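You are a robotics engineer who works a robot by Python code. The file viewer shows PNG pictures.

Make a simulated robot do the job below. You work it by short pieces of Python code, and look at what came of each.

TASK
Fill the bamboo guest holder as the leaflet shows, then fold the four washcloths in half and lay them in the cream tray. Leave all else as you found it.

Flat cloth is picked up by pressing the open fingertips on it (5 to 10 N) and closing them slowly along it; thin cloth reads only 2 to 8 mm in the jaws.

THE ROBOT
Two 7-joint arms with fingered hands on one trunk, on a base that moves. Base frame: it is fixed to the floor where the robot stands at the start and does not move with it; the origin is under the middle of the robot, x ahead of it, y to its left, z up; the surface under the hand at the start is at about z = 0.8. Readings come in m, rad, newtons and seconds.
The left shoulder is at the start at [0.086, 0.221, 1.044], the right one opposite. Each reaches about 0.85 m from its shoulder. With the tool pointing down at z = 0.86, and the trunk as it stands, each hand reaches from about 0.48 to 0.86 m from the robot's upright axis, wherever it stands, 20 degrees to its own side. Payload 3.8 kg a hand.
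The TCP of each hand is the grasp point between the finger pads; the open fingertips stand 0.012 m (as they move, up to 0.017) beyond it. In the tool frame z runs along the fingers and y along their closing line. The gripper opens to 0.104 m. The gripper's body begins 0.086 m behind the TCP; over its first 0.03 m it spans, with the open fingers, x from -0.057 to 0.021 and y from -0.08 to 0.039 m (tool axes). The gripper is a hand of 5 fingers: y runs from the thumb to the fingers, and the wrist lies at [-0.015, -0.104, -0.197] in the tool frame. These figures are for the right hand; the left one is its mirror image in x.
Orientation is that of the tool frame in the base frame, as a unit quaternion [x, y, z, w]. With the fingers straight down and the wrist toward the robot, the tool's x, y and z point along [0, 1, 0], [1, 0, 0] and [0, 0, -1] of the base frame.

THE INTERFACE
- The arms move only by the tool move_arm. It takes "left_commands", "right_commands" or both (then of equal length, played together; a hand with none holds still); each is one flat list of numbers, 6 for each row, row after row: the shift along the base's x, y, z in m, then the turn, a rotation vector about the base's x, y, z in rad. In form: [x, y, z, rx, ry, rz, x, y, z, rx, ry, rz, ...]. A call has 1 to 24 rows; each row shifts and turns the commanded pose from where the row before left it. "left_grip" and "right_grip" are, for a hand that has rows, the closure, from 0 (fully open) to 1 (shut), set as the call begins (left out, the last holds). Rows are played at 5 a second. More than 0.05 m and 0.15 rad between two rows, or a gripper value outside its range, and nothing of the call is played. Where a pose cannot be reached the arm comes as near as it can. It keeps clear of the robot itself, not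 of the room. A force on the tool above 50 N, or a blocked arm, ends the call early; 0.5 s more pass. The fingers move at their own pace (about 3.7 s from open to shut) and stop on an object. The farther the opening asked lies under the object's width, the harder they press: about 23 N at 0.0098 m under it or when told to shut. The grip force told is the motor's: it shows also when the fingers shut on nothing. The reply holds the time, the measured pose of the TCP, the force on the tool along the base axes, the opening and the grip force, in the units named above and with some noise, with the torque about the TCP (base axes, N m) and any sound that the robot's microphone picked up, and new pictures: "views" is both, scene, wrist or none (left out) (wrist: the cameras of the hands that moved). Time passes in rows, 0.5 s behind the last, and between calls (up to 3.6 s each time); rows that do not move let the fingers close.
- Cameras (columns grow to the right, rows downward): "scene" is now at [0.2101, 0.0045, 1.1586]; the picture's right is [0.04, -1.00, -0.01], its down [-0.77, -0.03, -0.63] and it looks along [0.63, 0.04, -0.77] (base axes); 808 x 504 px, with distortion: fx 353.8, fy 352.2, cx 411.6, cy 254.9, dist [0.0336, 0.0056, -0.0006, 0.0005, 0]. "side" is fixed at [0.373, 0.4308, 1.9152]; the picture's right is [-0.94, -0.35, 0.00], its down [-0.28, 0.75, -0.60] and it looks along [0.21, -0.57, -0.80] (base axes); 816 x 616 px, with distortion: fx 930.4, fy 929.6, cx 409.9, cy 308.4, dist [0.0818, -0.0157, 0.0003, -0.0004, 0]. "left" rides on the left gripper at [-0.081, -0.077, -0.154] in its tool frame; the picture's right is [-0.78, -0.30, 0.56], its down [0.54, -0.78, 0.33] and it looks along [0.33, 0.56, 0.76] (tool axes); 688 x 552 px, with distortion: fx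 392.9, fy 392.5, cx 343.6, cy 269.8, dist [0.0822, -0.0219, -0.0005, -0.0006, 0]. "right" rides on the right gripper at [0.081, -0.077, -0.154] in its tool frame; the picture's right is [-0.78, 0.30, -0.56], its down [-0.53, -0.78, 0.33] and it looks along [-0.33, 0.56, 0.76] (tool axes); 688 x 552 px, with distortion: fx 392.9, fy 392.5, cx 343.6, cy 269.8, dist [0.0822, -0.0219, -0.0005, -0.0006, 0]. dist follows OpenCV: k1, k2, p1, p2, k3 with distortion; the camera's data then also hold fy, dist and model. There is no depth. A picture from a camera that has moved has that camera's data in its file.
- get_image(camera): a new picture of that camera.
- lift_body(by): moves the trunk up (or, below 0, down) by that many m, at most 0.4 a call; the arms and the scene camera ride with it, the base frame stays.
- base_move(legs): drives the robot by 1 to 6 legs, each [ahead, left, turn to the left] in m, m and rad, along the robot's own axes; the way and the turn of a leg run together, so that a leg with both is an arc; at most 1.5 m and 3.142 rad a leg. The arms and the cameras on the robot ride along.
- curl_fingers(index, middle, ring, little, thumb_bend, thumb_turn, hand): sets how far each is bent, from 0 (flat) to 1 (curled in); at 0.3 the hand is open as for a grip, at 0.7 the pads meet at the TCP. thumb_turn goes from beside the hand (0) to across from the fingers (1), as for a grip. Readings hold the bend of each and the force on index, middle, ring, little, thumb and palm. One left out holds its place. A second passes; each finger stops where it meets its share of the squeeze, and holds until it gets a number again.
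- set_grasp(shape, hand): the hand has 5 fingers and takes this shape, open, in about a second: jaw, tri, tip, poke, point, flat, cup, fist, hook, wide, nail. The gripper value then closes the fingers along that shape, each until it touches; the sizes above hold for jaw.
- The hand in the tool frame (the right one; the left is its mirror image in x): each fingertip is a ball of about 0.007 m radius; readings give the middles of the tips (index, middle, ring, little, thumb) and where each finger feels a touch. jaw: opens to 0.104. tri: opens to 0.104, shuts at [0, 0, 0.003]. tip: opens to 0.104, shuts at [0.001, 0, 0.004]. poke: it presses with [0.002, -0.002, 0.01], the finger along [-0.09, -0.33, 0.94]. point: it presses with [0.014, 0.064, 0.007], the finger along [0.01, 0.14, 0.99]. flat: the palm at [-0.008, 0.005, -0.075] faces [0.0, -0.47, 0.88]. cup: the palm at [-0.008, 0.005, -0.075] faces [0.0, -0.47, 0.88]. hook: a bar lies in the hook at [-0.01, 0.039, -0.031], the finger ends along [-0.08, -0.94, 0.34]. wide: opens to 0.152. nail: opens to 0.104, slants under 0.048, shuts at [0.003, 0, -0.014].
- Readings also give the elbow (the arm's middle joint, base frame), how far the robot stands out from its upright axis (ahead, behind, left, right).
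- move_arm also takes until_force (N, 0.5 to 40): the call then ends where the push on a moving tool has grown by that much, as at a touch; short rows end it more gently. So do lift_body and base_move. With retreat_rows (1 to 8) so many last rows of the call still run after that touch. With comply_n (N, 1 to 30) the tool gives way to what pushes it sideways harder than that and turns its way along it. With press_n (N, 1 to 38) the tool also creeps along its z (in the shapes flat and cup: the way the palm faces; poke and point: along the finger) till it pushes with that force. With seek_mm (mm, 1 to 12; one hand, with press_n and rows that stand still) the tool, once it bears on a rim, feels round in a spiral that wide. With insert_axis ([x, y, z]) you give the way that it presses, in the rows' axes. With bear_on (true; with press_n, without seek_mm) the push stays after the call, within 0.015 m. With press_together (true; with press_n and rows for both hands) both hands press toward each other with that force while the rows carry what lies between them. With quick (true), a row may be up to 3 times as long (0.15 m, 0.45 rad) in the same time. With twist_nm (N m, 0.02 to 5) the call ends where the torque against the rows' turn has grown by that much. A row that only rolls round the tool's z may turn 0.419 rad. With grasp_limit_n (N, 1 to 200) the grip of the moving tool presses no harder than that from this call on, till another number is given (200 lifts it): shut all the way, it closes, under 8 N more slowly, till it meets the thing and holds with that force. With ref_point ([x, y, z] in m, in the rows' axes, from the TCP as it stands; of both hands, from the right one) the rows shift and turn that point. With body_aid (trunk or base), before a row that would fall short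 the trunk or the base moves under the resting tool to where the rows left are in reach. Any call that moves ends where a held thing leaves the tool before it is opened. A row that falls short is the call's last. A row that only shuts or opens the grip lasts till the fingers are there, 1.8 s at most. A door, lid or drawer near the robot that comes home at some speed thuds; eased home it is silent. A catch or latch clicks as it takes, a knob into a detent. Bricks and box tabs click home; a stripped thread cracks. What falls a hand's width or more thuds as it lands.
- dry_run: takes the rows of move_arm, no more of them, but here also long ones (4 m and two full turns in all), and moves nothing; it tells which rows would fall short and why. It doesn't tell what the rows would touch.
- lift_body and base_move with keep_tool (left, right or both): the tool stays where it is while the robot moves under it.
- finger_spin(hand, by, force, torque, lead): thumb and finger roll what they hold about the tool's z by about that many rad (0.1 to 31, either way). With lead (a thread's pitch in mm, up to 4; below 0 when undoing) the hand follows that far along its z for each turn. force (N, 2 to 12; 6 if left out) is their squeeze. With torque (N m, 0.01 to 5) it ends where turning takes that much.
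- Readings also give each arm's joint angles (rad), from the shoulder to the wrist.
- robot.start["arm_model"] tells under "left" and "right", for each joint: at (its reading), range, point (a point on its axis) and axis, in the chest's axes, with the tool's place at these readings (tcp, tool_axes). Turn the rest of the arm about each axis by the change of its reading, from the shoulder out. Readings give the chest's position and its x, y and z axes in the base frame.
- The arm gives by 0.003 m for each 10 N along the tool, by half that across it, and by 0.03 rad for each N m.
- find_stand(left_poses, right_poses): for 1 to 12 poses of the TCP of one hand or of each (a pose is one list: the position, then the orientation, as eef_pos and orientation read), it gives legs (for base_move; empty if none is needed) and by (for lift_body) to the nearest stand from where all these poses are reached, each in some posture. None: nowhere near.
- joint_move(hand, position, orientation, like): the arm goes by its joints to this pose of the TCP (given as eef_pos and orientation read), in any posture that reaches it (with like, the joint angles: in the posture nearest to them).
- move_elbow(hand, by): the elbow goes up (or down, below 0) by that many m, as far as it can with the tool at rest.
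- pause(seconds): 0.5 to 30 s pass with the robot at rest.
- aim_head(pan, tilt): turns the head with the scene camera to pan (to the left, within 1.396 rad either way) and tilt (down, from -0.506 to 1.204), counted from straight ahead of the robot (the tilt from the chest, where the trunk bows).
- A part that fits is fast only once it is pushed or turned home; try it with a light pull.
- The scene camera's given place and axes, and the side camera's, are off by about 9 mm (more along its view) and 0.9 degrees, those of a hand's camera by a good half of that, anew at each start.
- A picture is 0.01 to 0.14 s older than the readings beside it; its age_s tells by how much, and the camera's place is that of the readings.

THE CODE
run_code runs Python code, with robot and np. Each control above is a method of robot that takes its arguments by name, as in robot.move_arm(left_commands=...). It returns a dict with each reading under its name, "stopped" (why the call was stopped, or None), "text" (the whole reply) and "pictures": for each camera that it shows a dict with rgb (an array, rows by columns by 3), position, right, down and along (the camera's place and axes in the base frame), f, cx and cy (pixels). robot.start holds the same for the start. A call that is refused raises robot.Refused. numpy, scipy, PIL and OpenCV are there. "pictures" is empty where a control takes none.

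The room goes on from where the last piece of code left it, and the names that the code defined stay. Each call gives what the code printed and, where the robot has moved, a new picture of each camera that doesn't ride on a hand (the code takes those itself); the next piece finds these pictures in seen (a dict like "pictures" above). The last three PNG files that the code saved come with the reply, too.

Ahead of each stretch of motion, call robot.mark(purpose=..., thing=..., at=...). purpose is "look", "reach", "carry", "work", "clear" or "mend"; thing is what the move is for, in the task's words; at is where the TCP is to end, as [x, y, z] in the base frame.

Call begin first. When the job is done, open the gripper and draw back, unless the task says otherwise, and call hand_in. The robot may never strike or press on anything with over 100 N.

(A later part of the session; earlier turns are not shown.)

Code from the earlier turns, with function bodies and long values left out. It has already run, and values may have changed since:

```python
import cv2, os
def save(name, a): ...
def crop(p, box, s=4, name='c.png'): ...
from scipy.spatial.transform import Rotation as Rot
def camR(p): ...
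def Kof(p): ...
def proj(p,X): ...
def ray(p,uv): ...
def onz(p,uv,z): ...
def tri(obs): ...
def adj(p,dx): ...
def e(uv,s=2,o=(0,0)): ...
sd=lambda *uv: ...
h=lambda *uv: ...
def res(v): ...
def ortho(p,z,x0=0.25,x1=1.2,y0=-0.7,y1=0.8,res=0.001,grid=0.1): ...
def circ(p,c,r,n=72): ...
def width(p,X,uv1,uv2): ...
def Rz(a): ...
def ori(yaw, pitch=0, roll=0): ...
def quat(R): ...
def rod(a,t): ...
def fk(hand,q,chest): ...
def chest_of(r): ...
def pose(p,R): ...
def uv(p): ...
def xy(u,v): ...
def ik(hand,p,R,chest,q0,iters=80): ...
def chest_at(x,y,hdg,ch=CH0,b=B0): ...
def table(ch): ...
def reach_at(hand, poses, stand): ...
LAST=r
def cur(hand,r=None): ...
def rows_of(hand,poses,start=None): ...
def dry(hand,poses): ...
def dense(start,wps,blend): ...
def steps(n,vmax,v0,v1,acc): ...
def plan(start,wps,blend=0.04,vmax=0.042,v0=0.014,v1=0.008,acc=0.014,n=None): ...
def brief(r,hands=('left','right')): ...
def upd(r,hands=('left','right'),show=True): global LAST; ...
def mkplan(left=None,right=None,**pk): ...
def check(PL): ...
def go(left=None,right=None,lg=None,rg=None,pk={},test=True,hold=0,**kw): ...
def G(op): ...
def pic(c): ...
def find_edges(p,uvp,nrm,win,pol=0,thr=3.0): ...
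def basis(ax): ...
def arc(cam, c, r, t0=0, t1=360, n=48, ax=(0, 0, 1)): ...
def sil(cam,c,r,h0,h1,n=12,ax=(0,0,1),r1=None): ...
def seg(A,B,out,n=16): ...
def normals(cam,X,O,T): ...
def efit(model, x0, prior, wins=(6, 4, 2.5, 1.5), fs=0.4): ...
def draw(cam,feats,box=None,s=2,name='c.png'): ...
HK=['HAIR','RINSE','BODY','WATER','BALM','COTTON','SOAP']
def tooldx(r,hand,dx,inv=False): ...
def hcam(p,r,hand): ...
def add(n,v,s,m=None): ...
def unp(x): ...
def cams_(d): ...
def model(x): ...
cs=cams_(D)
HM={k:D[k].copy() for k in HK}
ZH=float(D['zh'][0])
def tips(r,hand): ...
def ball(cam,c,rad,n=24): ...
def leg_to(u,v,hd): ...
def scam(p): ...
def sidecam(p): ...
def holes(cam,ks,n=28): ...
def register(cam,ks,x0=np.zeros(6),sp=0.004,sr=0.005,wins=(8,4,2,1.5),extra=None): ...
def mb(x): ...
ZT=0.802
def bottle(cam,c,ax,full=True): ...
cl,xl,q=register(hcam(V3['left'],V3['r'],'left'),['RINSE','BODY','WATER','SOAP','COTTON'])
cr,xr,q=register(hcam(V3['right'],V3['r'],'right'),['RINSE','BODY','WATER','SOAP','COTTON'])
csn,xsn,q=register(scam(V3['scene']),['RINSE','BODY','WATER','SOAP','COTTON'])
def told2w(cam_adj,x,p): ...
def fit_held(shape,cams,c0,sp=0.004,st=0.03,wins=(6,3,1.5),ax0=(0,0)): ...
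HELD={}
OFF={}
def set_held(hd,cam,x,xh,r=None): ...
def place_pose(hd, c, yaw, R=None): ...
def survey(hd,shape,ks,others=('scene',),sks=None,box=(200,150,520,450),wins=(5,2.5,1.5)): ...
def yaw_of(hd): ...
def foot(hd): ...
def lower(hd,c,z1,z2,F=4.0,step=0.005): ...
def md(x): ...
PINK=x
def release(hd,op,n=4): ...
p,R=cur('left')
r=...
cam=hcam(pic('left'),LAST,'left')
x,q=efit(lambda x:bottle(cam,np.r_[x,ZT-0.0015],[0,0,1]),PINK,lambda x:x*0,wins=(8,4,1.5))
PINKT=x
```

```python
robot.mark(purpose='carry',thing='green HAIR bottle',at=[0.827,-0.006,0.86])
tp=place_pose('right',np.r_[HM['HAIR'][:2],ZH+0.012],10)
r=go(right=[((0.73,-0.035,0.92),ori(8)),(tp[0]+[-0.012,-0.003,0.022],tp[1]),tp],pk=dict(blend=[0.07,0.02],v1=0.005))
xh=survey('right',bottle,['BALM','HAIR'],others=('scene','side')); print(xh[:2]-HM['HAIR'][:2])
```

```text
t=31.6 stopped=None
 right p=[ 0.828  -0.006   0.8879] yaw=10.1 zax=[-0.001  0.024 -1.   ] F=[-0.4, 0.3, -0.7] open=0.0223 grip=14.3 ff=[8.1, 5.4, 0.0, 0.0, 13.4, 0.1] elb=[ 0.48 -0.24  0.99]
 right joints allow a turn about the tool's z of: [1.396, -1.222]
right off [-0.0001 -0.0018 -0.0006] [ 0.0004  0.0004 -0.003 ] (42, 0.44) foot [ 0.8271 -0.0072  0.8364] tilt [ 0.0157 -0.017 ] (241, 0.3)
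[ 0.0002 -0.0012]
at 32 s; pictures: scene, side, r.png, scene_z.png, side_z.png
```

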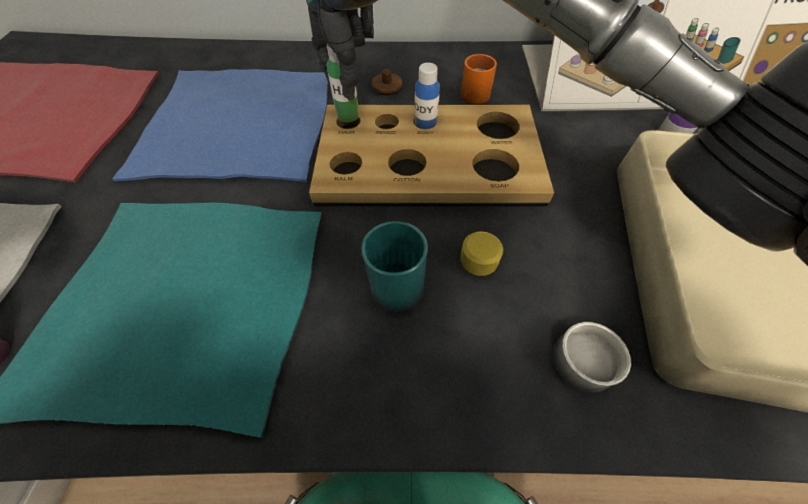

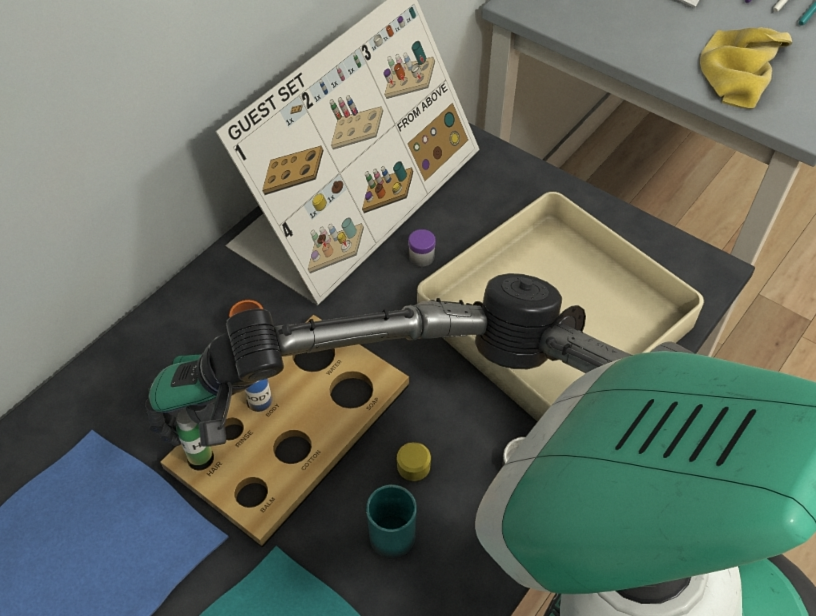

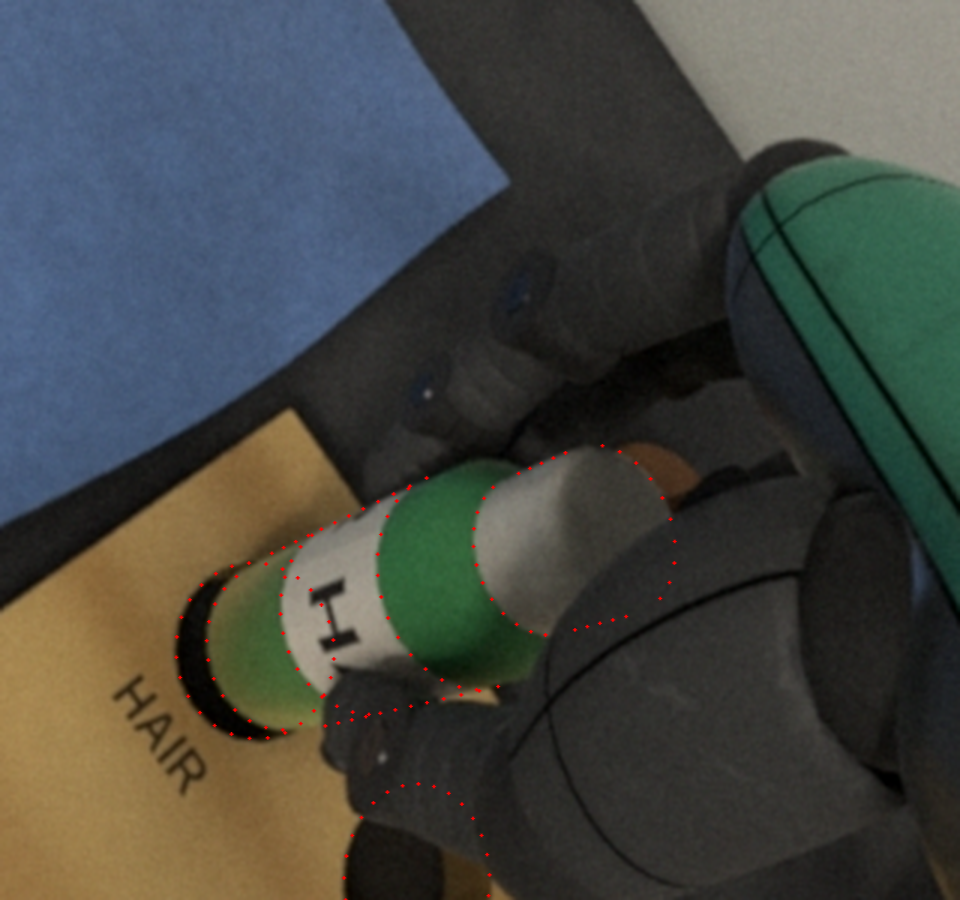

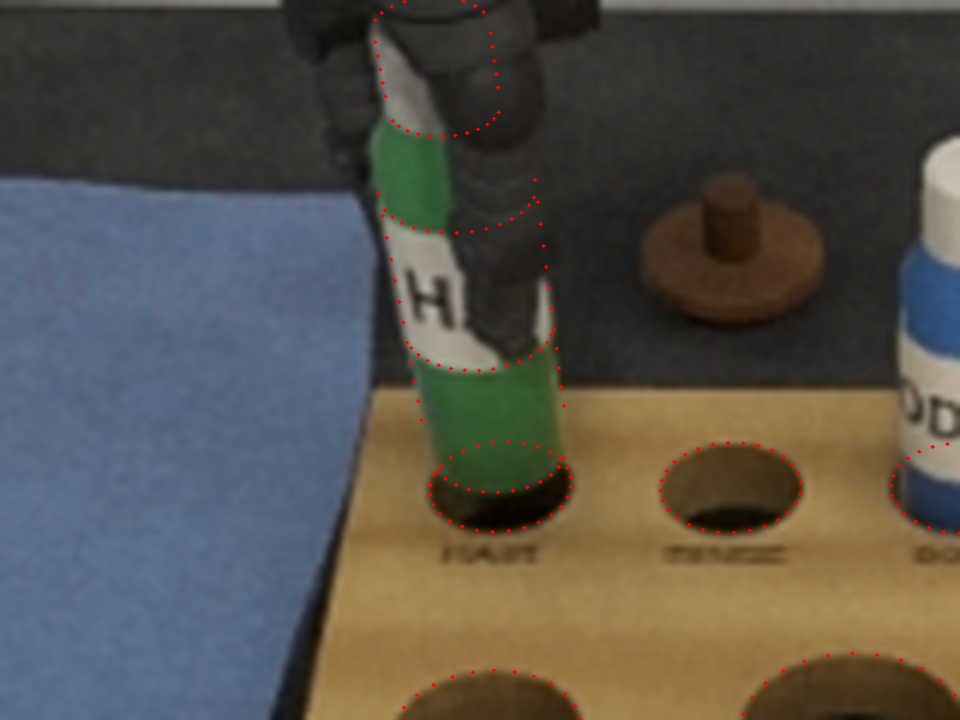

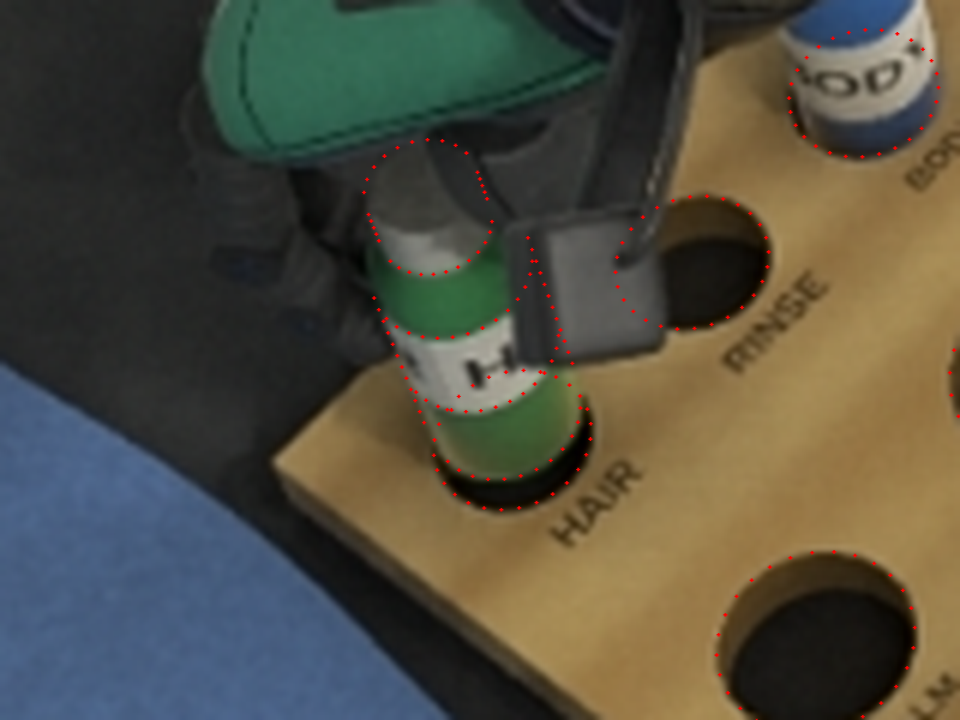

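```python
def lower(hd,c,z1,z2,F=4.0,step=0.005,untilt=True):
    R=Rot.from_rotvec(OFF[hd][1]).as_matrix()@cur(hd)[1]
    n=int(np.ceil((z1-z2)/step))
    if untilt: ps=[place_pose(hd,np.r_[c[:2],z],None,R) for z in np.linspace(z1,z2,n+1)]
    else: ps=[(np.r_[c[:2],z]-R@HELD[hd][0]-OFF[hd][0],cur(hd)[1]) for z in np.linspace(z1,z2,n+1)]
    r=upd(robot.move_arm(**{hd+'_commands':rows_of(hd,ps)},until_force=F),[hd]); print('foot',foot(hd)); return r
r=lower('right',HM['HAIR'][:2]+[0,-0.0004],ZH+0.007,ZT,untilt=False)
```

```text
t=33.7 stopped=stopped in row 8 (right hand): the force on the tool changed by as much as was asked; the commanded pose now lies on the row's line, as far along as the tool got
 right p=[ 0.8276 -0.005   0.8617] yaw=10.1 zax=[ 0.001  0.026 -1.   ] F=[-0.3, 0.3, 0.3] open=0.0226 grip=14.7 ff=[7.7, 6.0, 0.0, 0.0, 13.8, 0.0] elb=[ 0.48 -0.25  0.98]
 right joints allow a turn about the tool's z of: [1.396, -1.222] | stopped in row 8 (right hand): the force on the tool changed by as much as was asked; the commanded pose now lies on the row's line, as far along as the tool got
foot [ 0.8268 -0.0061  0.8102]
at 34 s; pictures: scene, side
```

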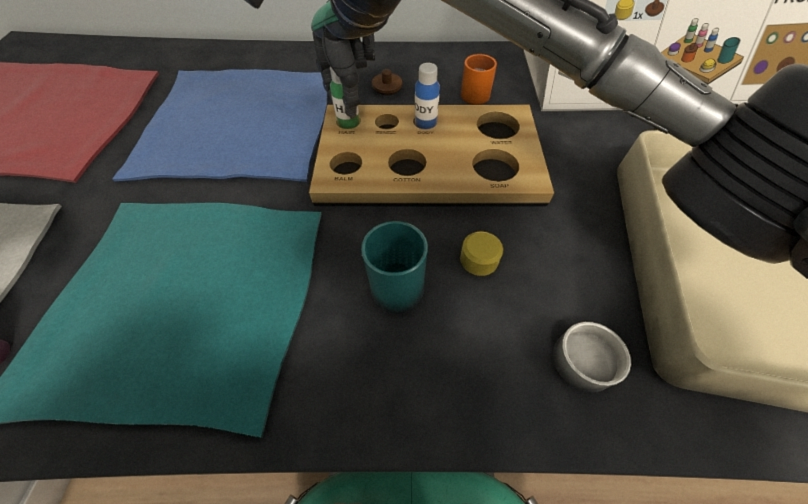

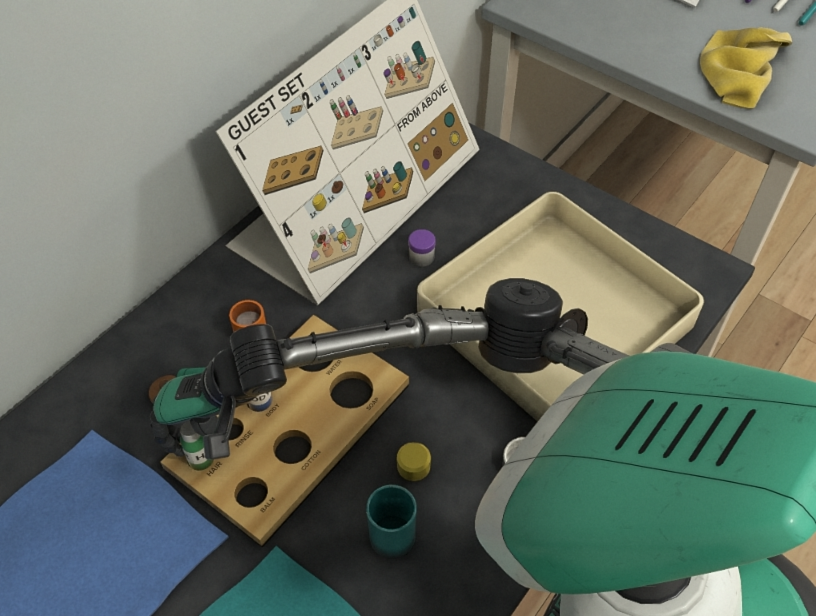

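```python
robot.mark(purpose='clear',thing='green HAIR bottle',at=[0.827,-0.005,0.945])
r=release('right',0.056,3)
p,R=cur('right')
robot.mark(purpose='reach',thing='balm jar',at=[0.682,-0.446,0.84])
r=go(right=[(p+[0,0,0.09],ori(10)),((0.70,-0.25,0.955),ori(-10)),((0.682,-0.446,0.93),ori(-24)),((0.682,-0.446,0.895),ori(-24))],rg=G(0.06),pk=dict(blend=[0.03,0.1,0.03]))
robot.mark(purpose='reach',thing='pink RINSE bottle',at=[PINKT[0],PINKT[1],0.854])
r=go(left=[((PINKT[0]+0.0005,PINKT[1]-0.001,0.854),ori(-62))],pk=dict(vmax=0.018,v0=0.008,v1=0.005,acc=0.006))
def grip(hd,F,n=4):
    r=upd(robot.move_arm(**{hd+'_commands':[0.]*6*n,hd+'_grip':1.0},grasp_limit_n=F),[hd]); print(r[hd+'_fingertips']); return r
r=grip('left',14)
VB=dict(p=pic('right'),r=LAST); crop(VB['p'],(0,0,688,552),2,'r.png')
crop(pic('left'),(200,200,520,500),3,'l.png')
```

```text
t=35.7 stopped=None
 right p=[ 0.8276 -0.0051  0.8616] yaw=10.1 zax=[ 0.001  0.026 -1.   ] F=[-0.5, 0.3, -0.1] open=0.0556 grip=0.1 ff=[0.0, 0.1, 0.0, 0.0, 0.0, 0.1] elb=[ 0.48 -0.25  0.98]
 right joints allow a turn about the tool's z of: [1.396, -1.222]
t=39.8 stopped=None
 right p=[ 0.6816 -0.4472  0.8946] yaw=-23.8 zax=[ 0.002 -0.003 -1.   ] F=[-0.4, 0.1, -0.1] open=0.0598 grip=0.0 ff=[0.0, 0.1, 0.0, 0.1, 0.0, 0.0] elb=[ 0.26 -0.43  1.  ]
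 right joints allow a turn about the tool's z of: [2.269, -1.745]
t=41.4 stopped=None
 left p=[0.6033 0.382  0.854 ] yaw=-61.9 zax=[-0.002 -0.    -1.   ] F=[0.1, 0.3, 0.1] open=0.0495 grip=0.0 ff=[0.0, 0.0, 0.0, 0.1, 0.1, 0.0] elb=[0.25 0.55 1.09]
 left joints allow a turn about the tool's z of: [1.92, -0.524]
t=43.9 stopped=None
 left p=[0.6034 0.382  0.8542] yaw=-61.9 zax=[-0.002 -0.    -1.   ] F=[0.0, 0.0, 1.1] open=0.0193 grip=11.8 ff=[8.6, 4.0, 0.0, 0.0, 12.4, 0.0] elb=[0.25 0.55 1.09]
 left joints allow a turn about the tool's z of: [1.92, -0.524]
[[-0.0097, 0.0162, 0.0054], [0.0077, 0.0172, 0.0032], [0.0252, -0.0052, -0.0643], [0.0372, -0.007, -0.0702], [0.0019, -0.0216, 0.0025]]
at 44 s; pictures: scene, side, r.png, l.png
```

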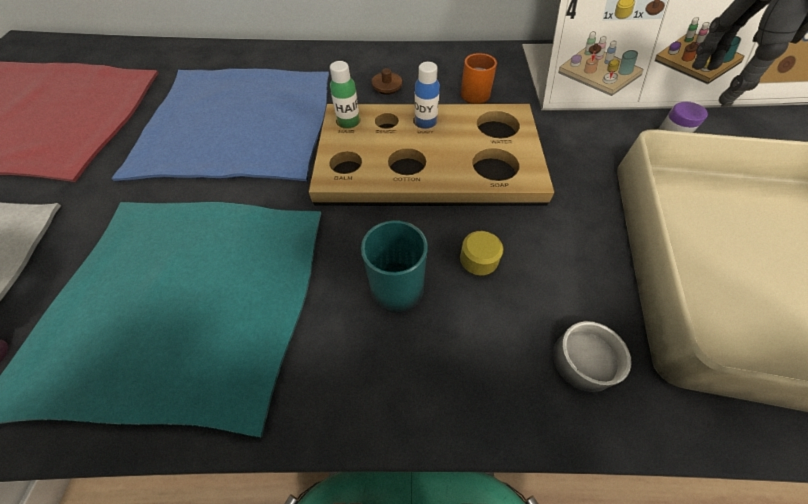

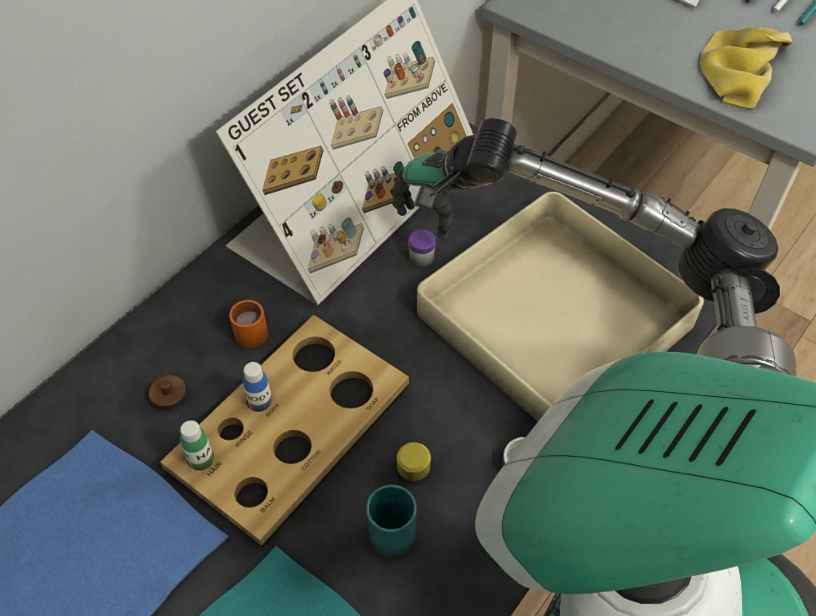

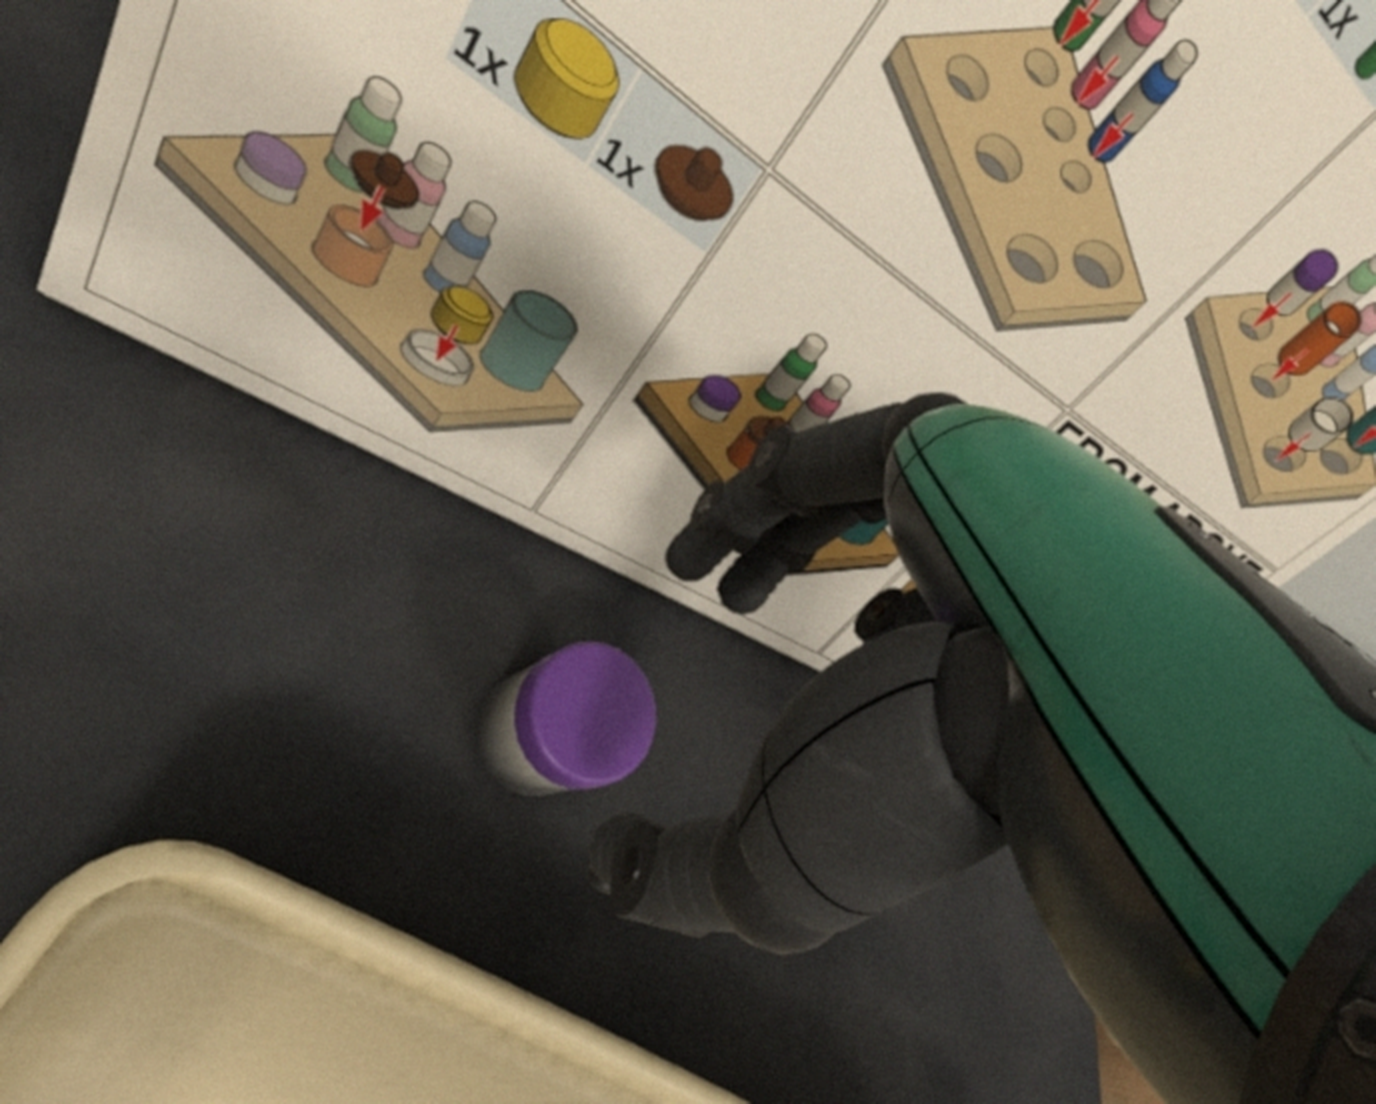

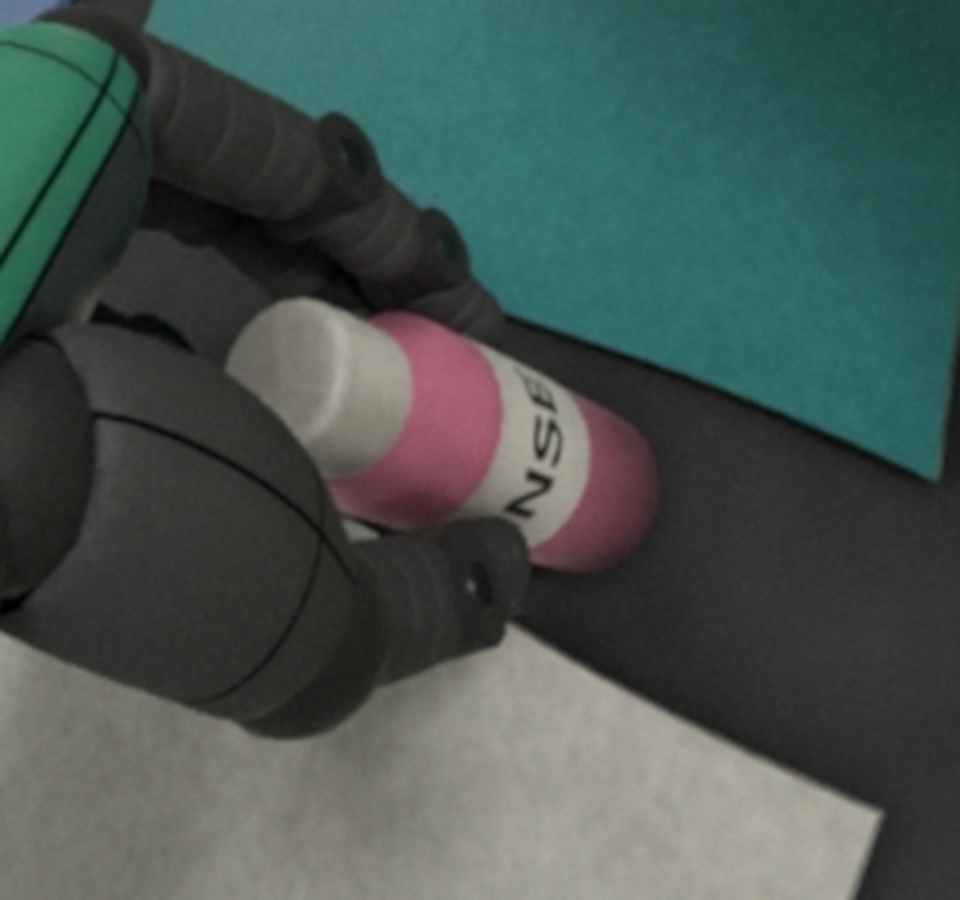

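```python
cam=hcam(pic('left'),LAST,'left'); p,R=cur('left')
xh,q=fit_held(bottle,[cam],np.r_[p[:2],ZT-0.0015],st=0.015); print(xh,q)
off=OFF['left']; set_held('left',cam,np.zeros(6),xh); OFF['left']=off
robot.mark(purpose='carry',thing='pink RINSE bottle',at=[0.811,-0.058,0.863])
tp=place_pose('left',np.r_[HM['RINSE'][:2],ZH+0.012],-38)
r=go(left=[(p+[0.005,-0.005,0.07],R),((0.72,0.02,0.935),ori(-42)),(tp[0]+[-0.004,0.001,0.04],tp[1]),tp],pk=dict(blend=[0.05,0.08,0.025],v1=0.005))
def survey(hd,shape,ks,others=('scene',),sks=('WATER','SOAP','COTTON','BALM'),box=(200,150,520,450),wins=(5,2.5,1.5),st=0.015):
    global xsn
    cam0=hcam(pic(hd),LAST,hd); p,R=cur(hd)
    x0=np.r_[OFF[hd][0]+np.cross(OFF[hd][1],cam0['position']-p),OFF[hd][1]]
    cam,x,q=register(cam0,ks,x0,sp=0.0015,sr=0.002,wins=(6,3,1.5)) if ks else (adj(cam0,x0),x0,None)
    cams=[cam]
    if 'scene' in others:
        c,xsn,qs=register(scam(pic('scene')),sks,xsn,sp=0.001,sr=0.002,wins=(3,1.5)); cams.append(c)
    if 'side' in others: cams.append(sidecam(pic('side')))
    tw=told2w(cam,x,p); Rw=Rot.from_rotvec(x[3:]).as_matrix()@R
    a=Rw@HELD[hd][1]
    xh,q2=fit_held(shape,cams,tw+Rw@HELD[hd][0],sp=0.002,st=st,wins=wins,ax0=a[:2]/a[2])
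    set_held(hd,cam,x,xh)
    print(hd,'off',OFF[hd][0],OFF[hd][1],q,'foot',xh[:3],'tilt',xh[3:],q2)
    F=lambda c:[f[1] for f in shape(c,xh[:3],[xh[3],xh[4],1])+holes(c,HK)]
    draw(cam,F(cam),box,3,hd[0]+'.png')
    for c,nm in zip(cams[1:],others):
        u=proj(c,xh[:3]+[0,0,0.02])[0]; draw(c,F(c),(u[0]-80,u[1]-60,u[0]+80,u[1]+60),6,nm+'_z.png')
    return xh
xh=survey('left',bottle,['WATER','SOAP','COTTON','RINSE']); print(xh[:2]-HM['RINSE'][:2])
```

```text
[ 0.6041  0.3833  0.7992 -0.0121 -0.0148] (78, 0.22)
t=47.9 stopped=None
 left p=[ 0.8124 -0.0613  0.8904] yaw=-38.1 zax=[-0.002 -0.023 -1.   ] F=[0.2, 0.0, -0.5] open=0.0191 grip=14.2 ff=[9.9, 4.4, 0.0, 0.0, 14.6, 0.0] elb=[0.62 0.31 0.99]
 left joints allow a turn about the tool's z of: [1.571, -1.92]
left off [-0.0014  0.0014  0.0015] [0.0024 0.0006 0.0001] (77, 0.31) foot [ 0.8113 -0.0593  0.8369] tilt [-0.0062 -0.0121] (157, 0.22)
[ 0.0003 -0.0008]
at 48 s; pictures: scene, side, l.png, scene_z.png
```

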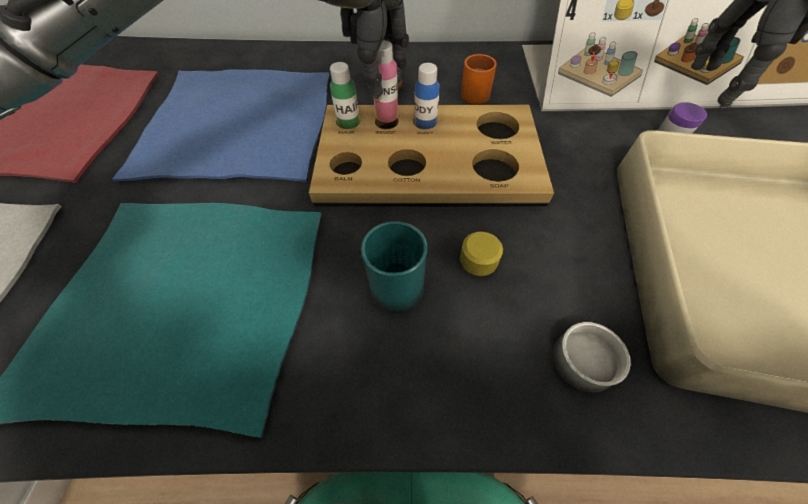

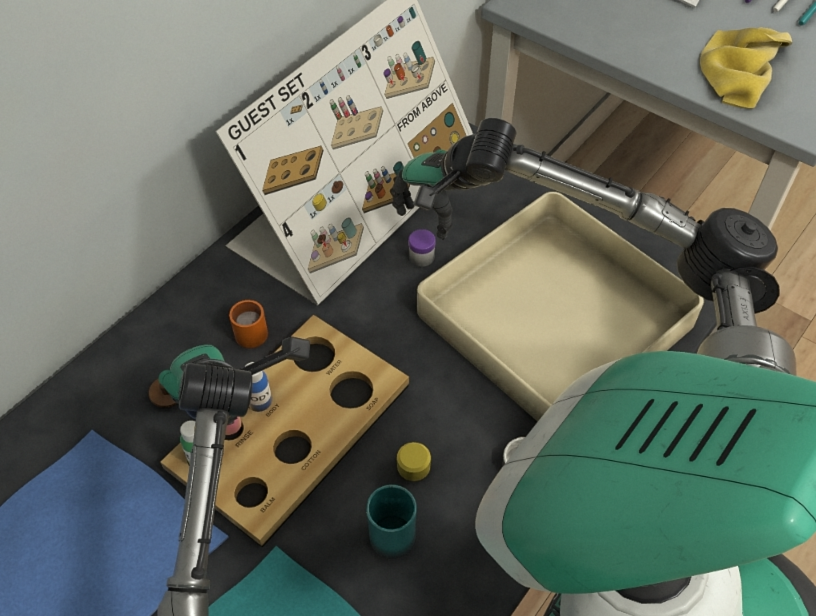

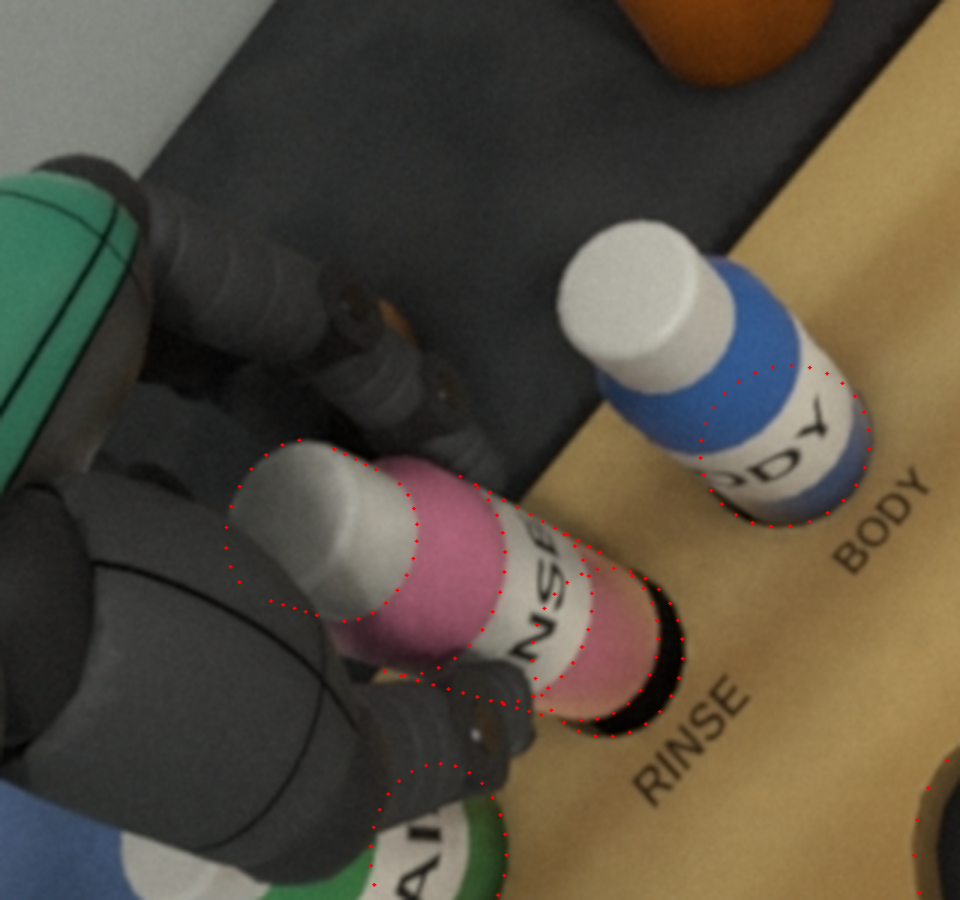

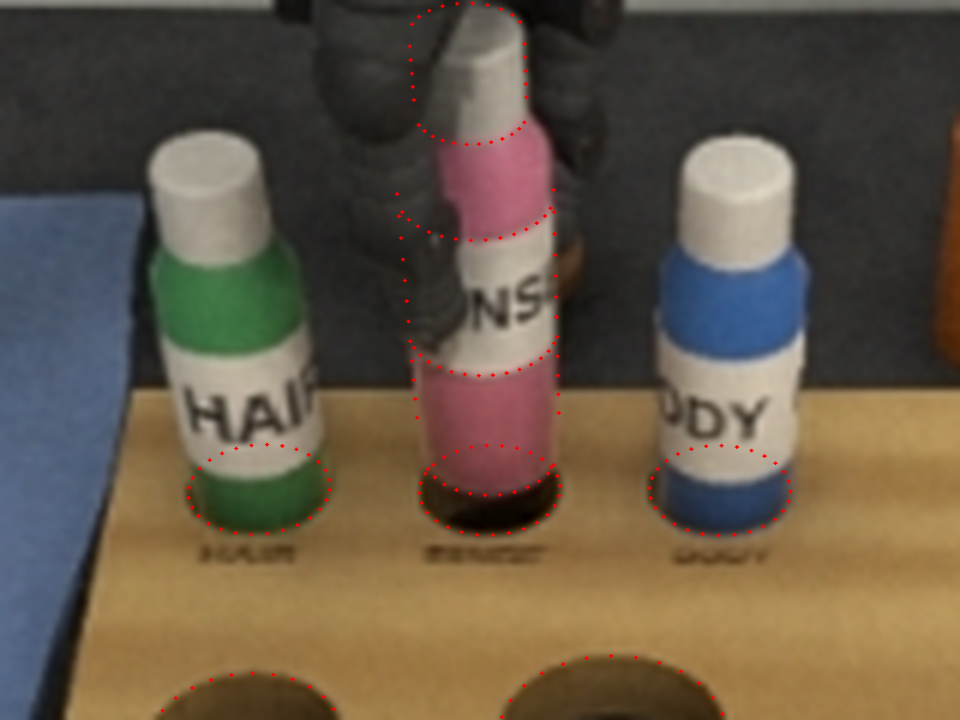

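```python
r=lower('left',HM['RINSE'][:2],ZH+0.007,ZT,untilt=False)
ZT=0.800
# balm: lid top / lid bottom / body
cb=adj(hcam(VB['p'],VB['r'],'right'),np.zeros(6))
def balm_(cam,c,ax,d):
    c=np.array(c); ax=np.array(ax)/np.linalg.norm(ax)
    return [(cam,arc(cam,c+d[0]*ax,d[2],95,265,16,ax),0),(cam,arc(cam,c+d[1]*ax,d[2],-85,85,16,ax),0),(cam,sil(cam,c,d[3],0.006,d[1]-0.004,6,ax),0)]
x0=np.array([0.682,-0.4465,0.043,0.031,0.0205,0.0195])
xb,q=efit(lambda x:sum([balm_(c,[x[0],x[1],ZT],[0,0,1],x[2:]) for c in (cb,cs[0],cs[2],csn)],[]),x0,lambda x:(x-x0)/0.01,wins=(5,3,1.5)); print('balm',xb,q)
def cup_(cam,c,ax,d):
    # d: height, top radius, foot radius, wall
    c=np.array(c); ax=np.array(ax)/np.linalg.norm(ax)
    return [(cam,arc(cam,c+d[0]*ax,d[1],95,265,18,ax),0),(cam,arc(cam,c+d[0]*ax,d[1]-d[3],-75,75,16,ax),0),(cam,sil(cam,c,d[2]+(d[1]-d[2])*0.15,d[0]*0.15,d[0]*0.9,8,ax,r1=d[2]+(d[1]-d[2])*0.9),0),(cam,arc(cam,c+0.001*ax,d[2]-0.0005,-70,70,10,ax),0)]
FIT={}
for k,x0,cc in (('cup',[0.5583,-0.0036,0.0833,0.0299,0.028,0.003],(cs[0],cs[1],cs[4],cs[6],csn)),('dish',[0.4313,-0.1554,0.0277,0.029,0.029,0.003],(cs[0],cs[1],cs[5],cs[6],csn)),('orange',[0.862,-0.2195,0.055,0.024,0.024,0.003],(cs[0],cl,cr,csn))):
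    x0=np.array(x0); x,q=efit(lambda x:sum([cup_(c,[x[0],x[1],ZT],[0,0,1],x[2:]) for c in cc],[]),x0,lambda x:(x-x0)/0.01,wins=(4,2.5,1.5)); print(k,x,q); FIT[k]=x
ims=[]
for cam,F in ((cb,balm_(cb,[*xb[:2],ZT],[0,0,1],xb[2:])),(cs[6],cup_(cs[6],[*FIT['cup'][:2],ZT],[0,0,1],FIT['cup'][2:])),(csn,cup_(csn,[*FIT['dish'][:2],ZT],[0,0,1],FIT['dish'][2:])),(cr,cup_(cr,[*FIT['orange'][:2],ZT],[0,0,1],FIT['orange'][2:]))):
    u=np.vstack([proj(cam,f[1][0]) for f in F]); m=(u.max(0)+u.min(0))/2; w=int((u.max(0)-u.min(0)).max()*0.65)
    ims.append(cv2.resize(draw(cam,[f[1] for f in F],(m[0]-w,m[1]-w,m[0]+w,m[1]+w),max(2,int(500/(2*w))),None),(500,500)))
save('c.png',np.vstack([np.hstack(ims[:2]),np.hstack(ims[2:])]))
```

```text
t=50.1 stopped=stopped in row 8 (left hand): the force on the tool changed by as much as was asked; the commanded pose now lies on the row's line, as far along as the tool got
 left p=[ 0.8117 -0.0605  0.8644] yaw=-38.1 zax=[-0.002 -0.023 -1.   ] F=[0.0, 0.0, 0.6] open=0.0184 grip=14.9 ff=[10.7, 5.2, 0.0, 0.1, 14.9, 0.0] elb=[0.62 0.32 0.97]
 left joints allow a turn about the tool's z of: [1.571, -2.094] | stopped in row 8 (left hand): the force on the tool changed by as much as was asked; the commanded pose now lies on the row's line, as far along as the tool got
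foot [ 0.8106 -0.0585  0.8109]
balm [ 0.6842 -0.4471  0.0418  0.0315  0.0206  0.0198] (155, 0.31)
cup [ 0.5583 -0.0036  0.0833  0.0298  0.0279  0.0031] (273, 0.18)
dish [ 0.4312 -0.1554  0.0278  0.029   0.0291  0.0033] (286, 0.19)
orange [ 0.8645 -0.2197  0.0536  0.024   0.0239  0.0032] (226, 0.11)
at 50 s; pictures: scene, side, c.png
```

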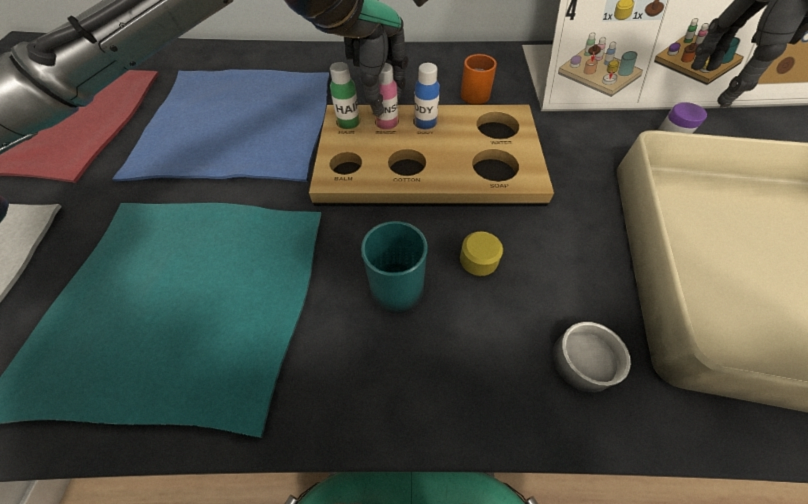

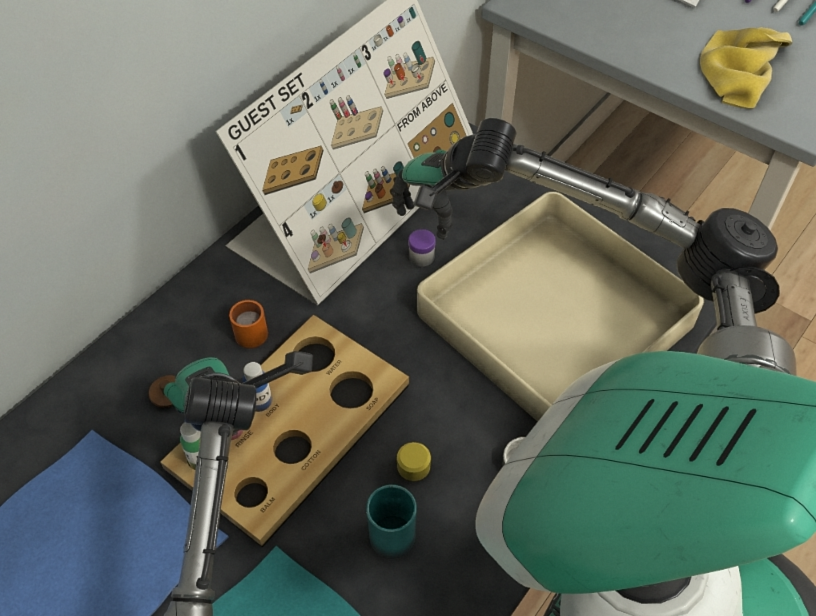

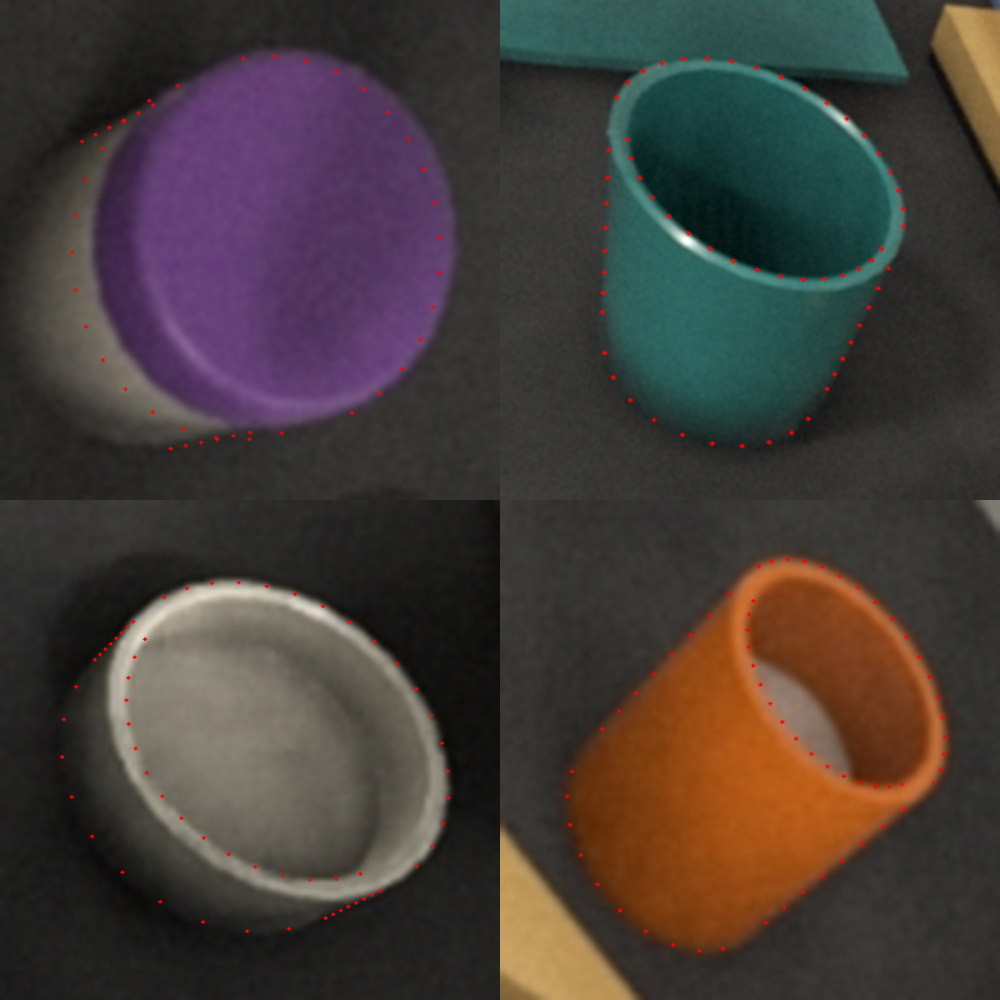

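```python
BALMD=xb[2:].copy()
x0=np.array([0.684,-0.447,0.0418,0.0315,0.0206,0.0198])
x,q=efit(lambda x:balm_(cb,[x[0],x[1],ZT],[0,0,1],x[2:]),x0,lambda x:(x-x0)/np.array([.01,.01,.0003,.002,.001,.001]),wins=(6,3,1.5)); print('balm told',x,q); BALMT=x[:2].copy(); BALMD=x[2:].copy()
robot.mark(purpose='clear',thing='pink RINSE bottle',at=[0.812,-0.06,0.95])
r=release('left',0.047,3)
p,R=cur('left'); dx,dy=FIT['dish'][:2]
wp=[(p+[0,0,0.085],ori(-38)),((0.50,-0.14,0.945),ori(-50)),((dx+0.001,dy-0.001,0.905),ori(-52)),((dx+0.001,dy-0.001,0.872),ori(-52))]
print(check(mkplan(left=wp+[((dx,dy,0.825),ori(-52))],blend=[0.03,0.06,0.02,0.01])))
```

```text
balm told [ 0.6855 -0.4492  0.0418  0.0318  0.0205  0.02  ] (44, 0.16)
t=52.0 stopped=None
 left p=[ 0.8118 -0.0605  0.864 ] yaw=-38.1 zax=[-0.002 -0.023 -1.   ] F=[0.0, -0.2, 0.1] open=0.0473 grip=0.1 ff=[0.0, 0.1, 0.0, 0.0, 0.1, 0.0] elb=[0.62 0.32 0.97]
 left joints allow a turn about the tool's z of: [1.571, -2.094]
every row is in reach
at 52 s; pictures: scene, side
```

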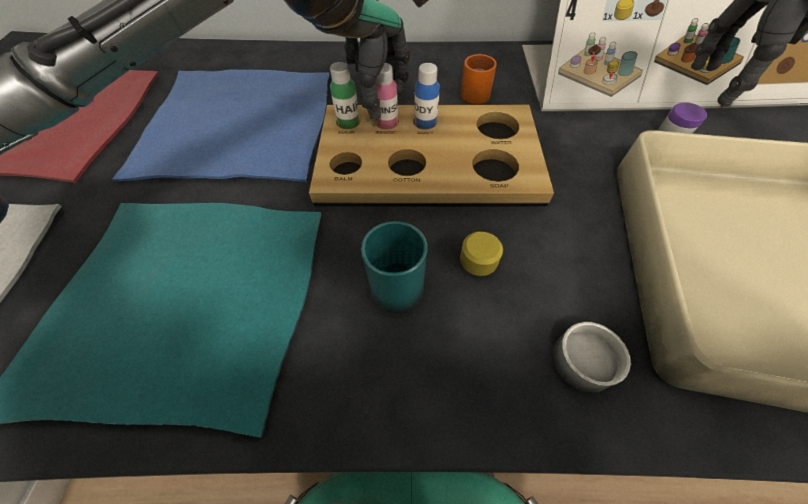

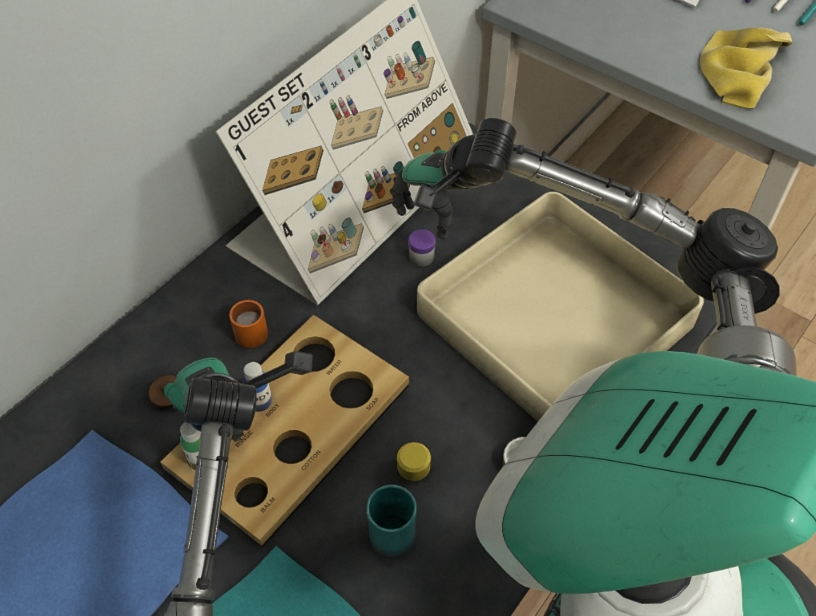

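```python
robot.mark(purpose='reach',thing='soap dish',at=[dx,dy,0.825])
r=go(left=wp,lg=G(0.074),pk=dict(blend=[0.03,0.06,0.02]))
print(r['left_joint angles'])
def locate(hd,shape,xy0,z=None,wins=(8,4,1.5),box=None):
    cam=hcam(pic(hd),LAST,hd); z=ZT if z is None else z
    x0=np.r_[xy0[:2],z]
    x,q=efit(lambda x:shape(cam,x,[0,0,1]),x0,lambda x:(x-x0)/np.array([.01,.01,.002]),wins=wins); print('told',x,q)
    draw(cam,[f[1] for f in shape(cam,x,[0,0,1])],box,2,hd[0]+'.png'); return x
dish=lambda cam,c,ax:cup_(cam,c,ax,FIT['dish'][2:]); cup=lambda cam,c,ax:cup_(cam,c,ax,FIT['cup'][2:]); orange=lambda cam,c,ax:cup_(cam,c,ax,FIT['orange'][2:]); balm=lambda cam,c,ax:balm_(cam,c,ax,BALMD)
xd=locate('left',dish,(dx,dy))
```

```text
t=55.6 stopped=None
 left p=[ 0.4324 -0.1563  0.8716] yaw=-52.0 zax=[ 0.001 -0.004 -1.   ] F=[0.0, 0.1, 0.3] open=0.0731 grip=0.1 ff=[0.1, 0.1, 0.1, 0.1, 0.1, 0.1] elb=[0.61 0.17 1.04]
 left joints allow a turn about the tool's z of: [3.316, -0.349]
[1.813, 0.017, -1.477, 2.169, 0.949, -1.627, 1.489]
told [ 0.4324 -0.1573  0.7978] (54, 0.17)
at 56 s; pictures: scene, side, l.png
```

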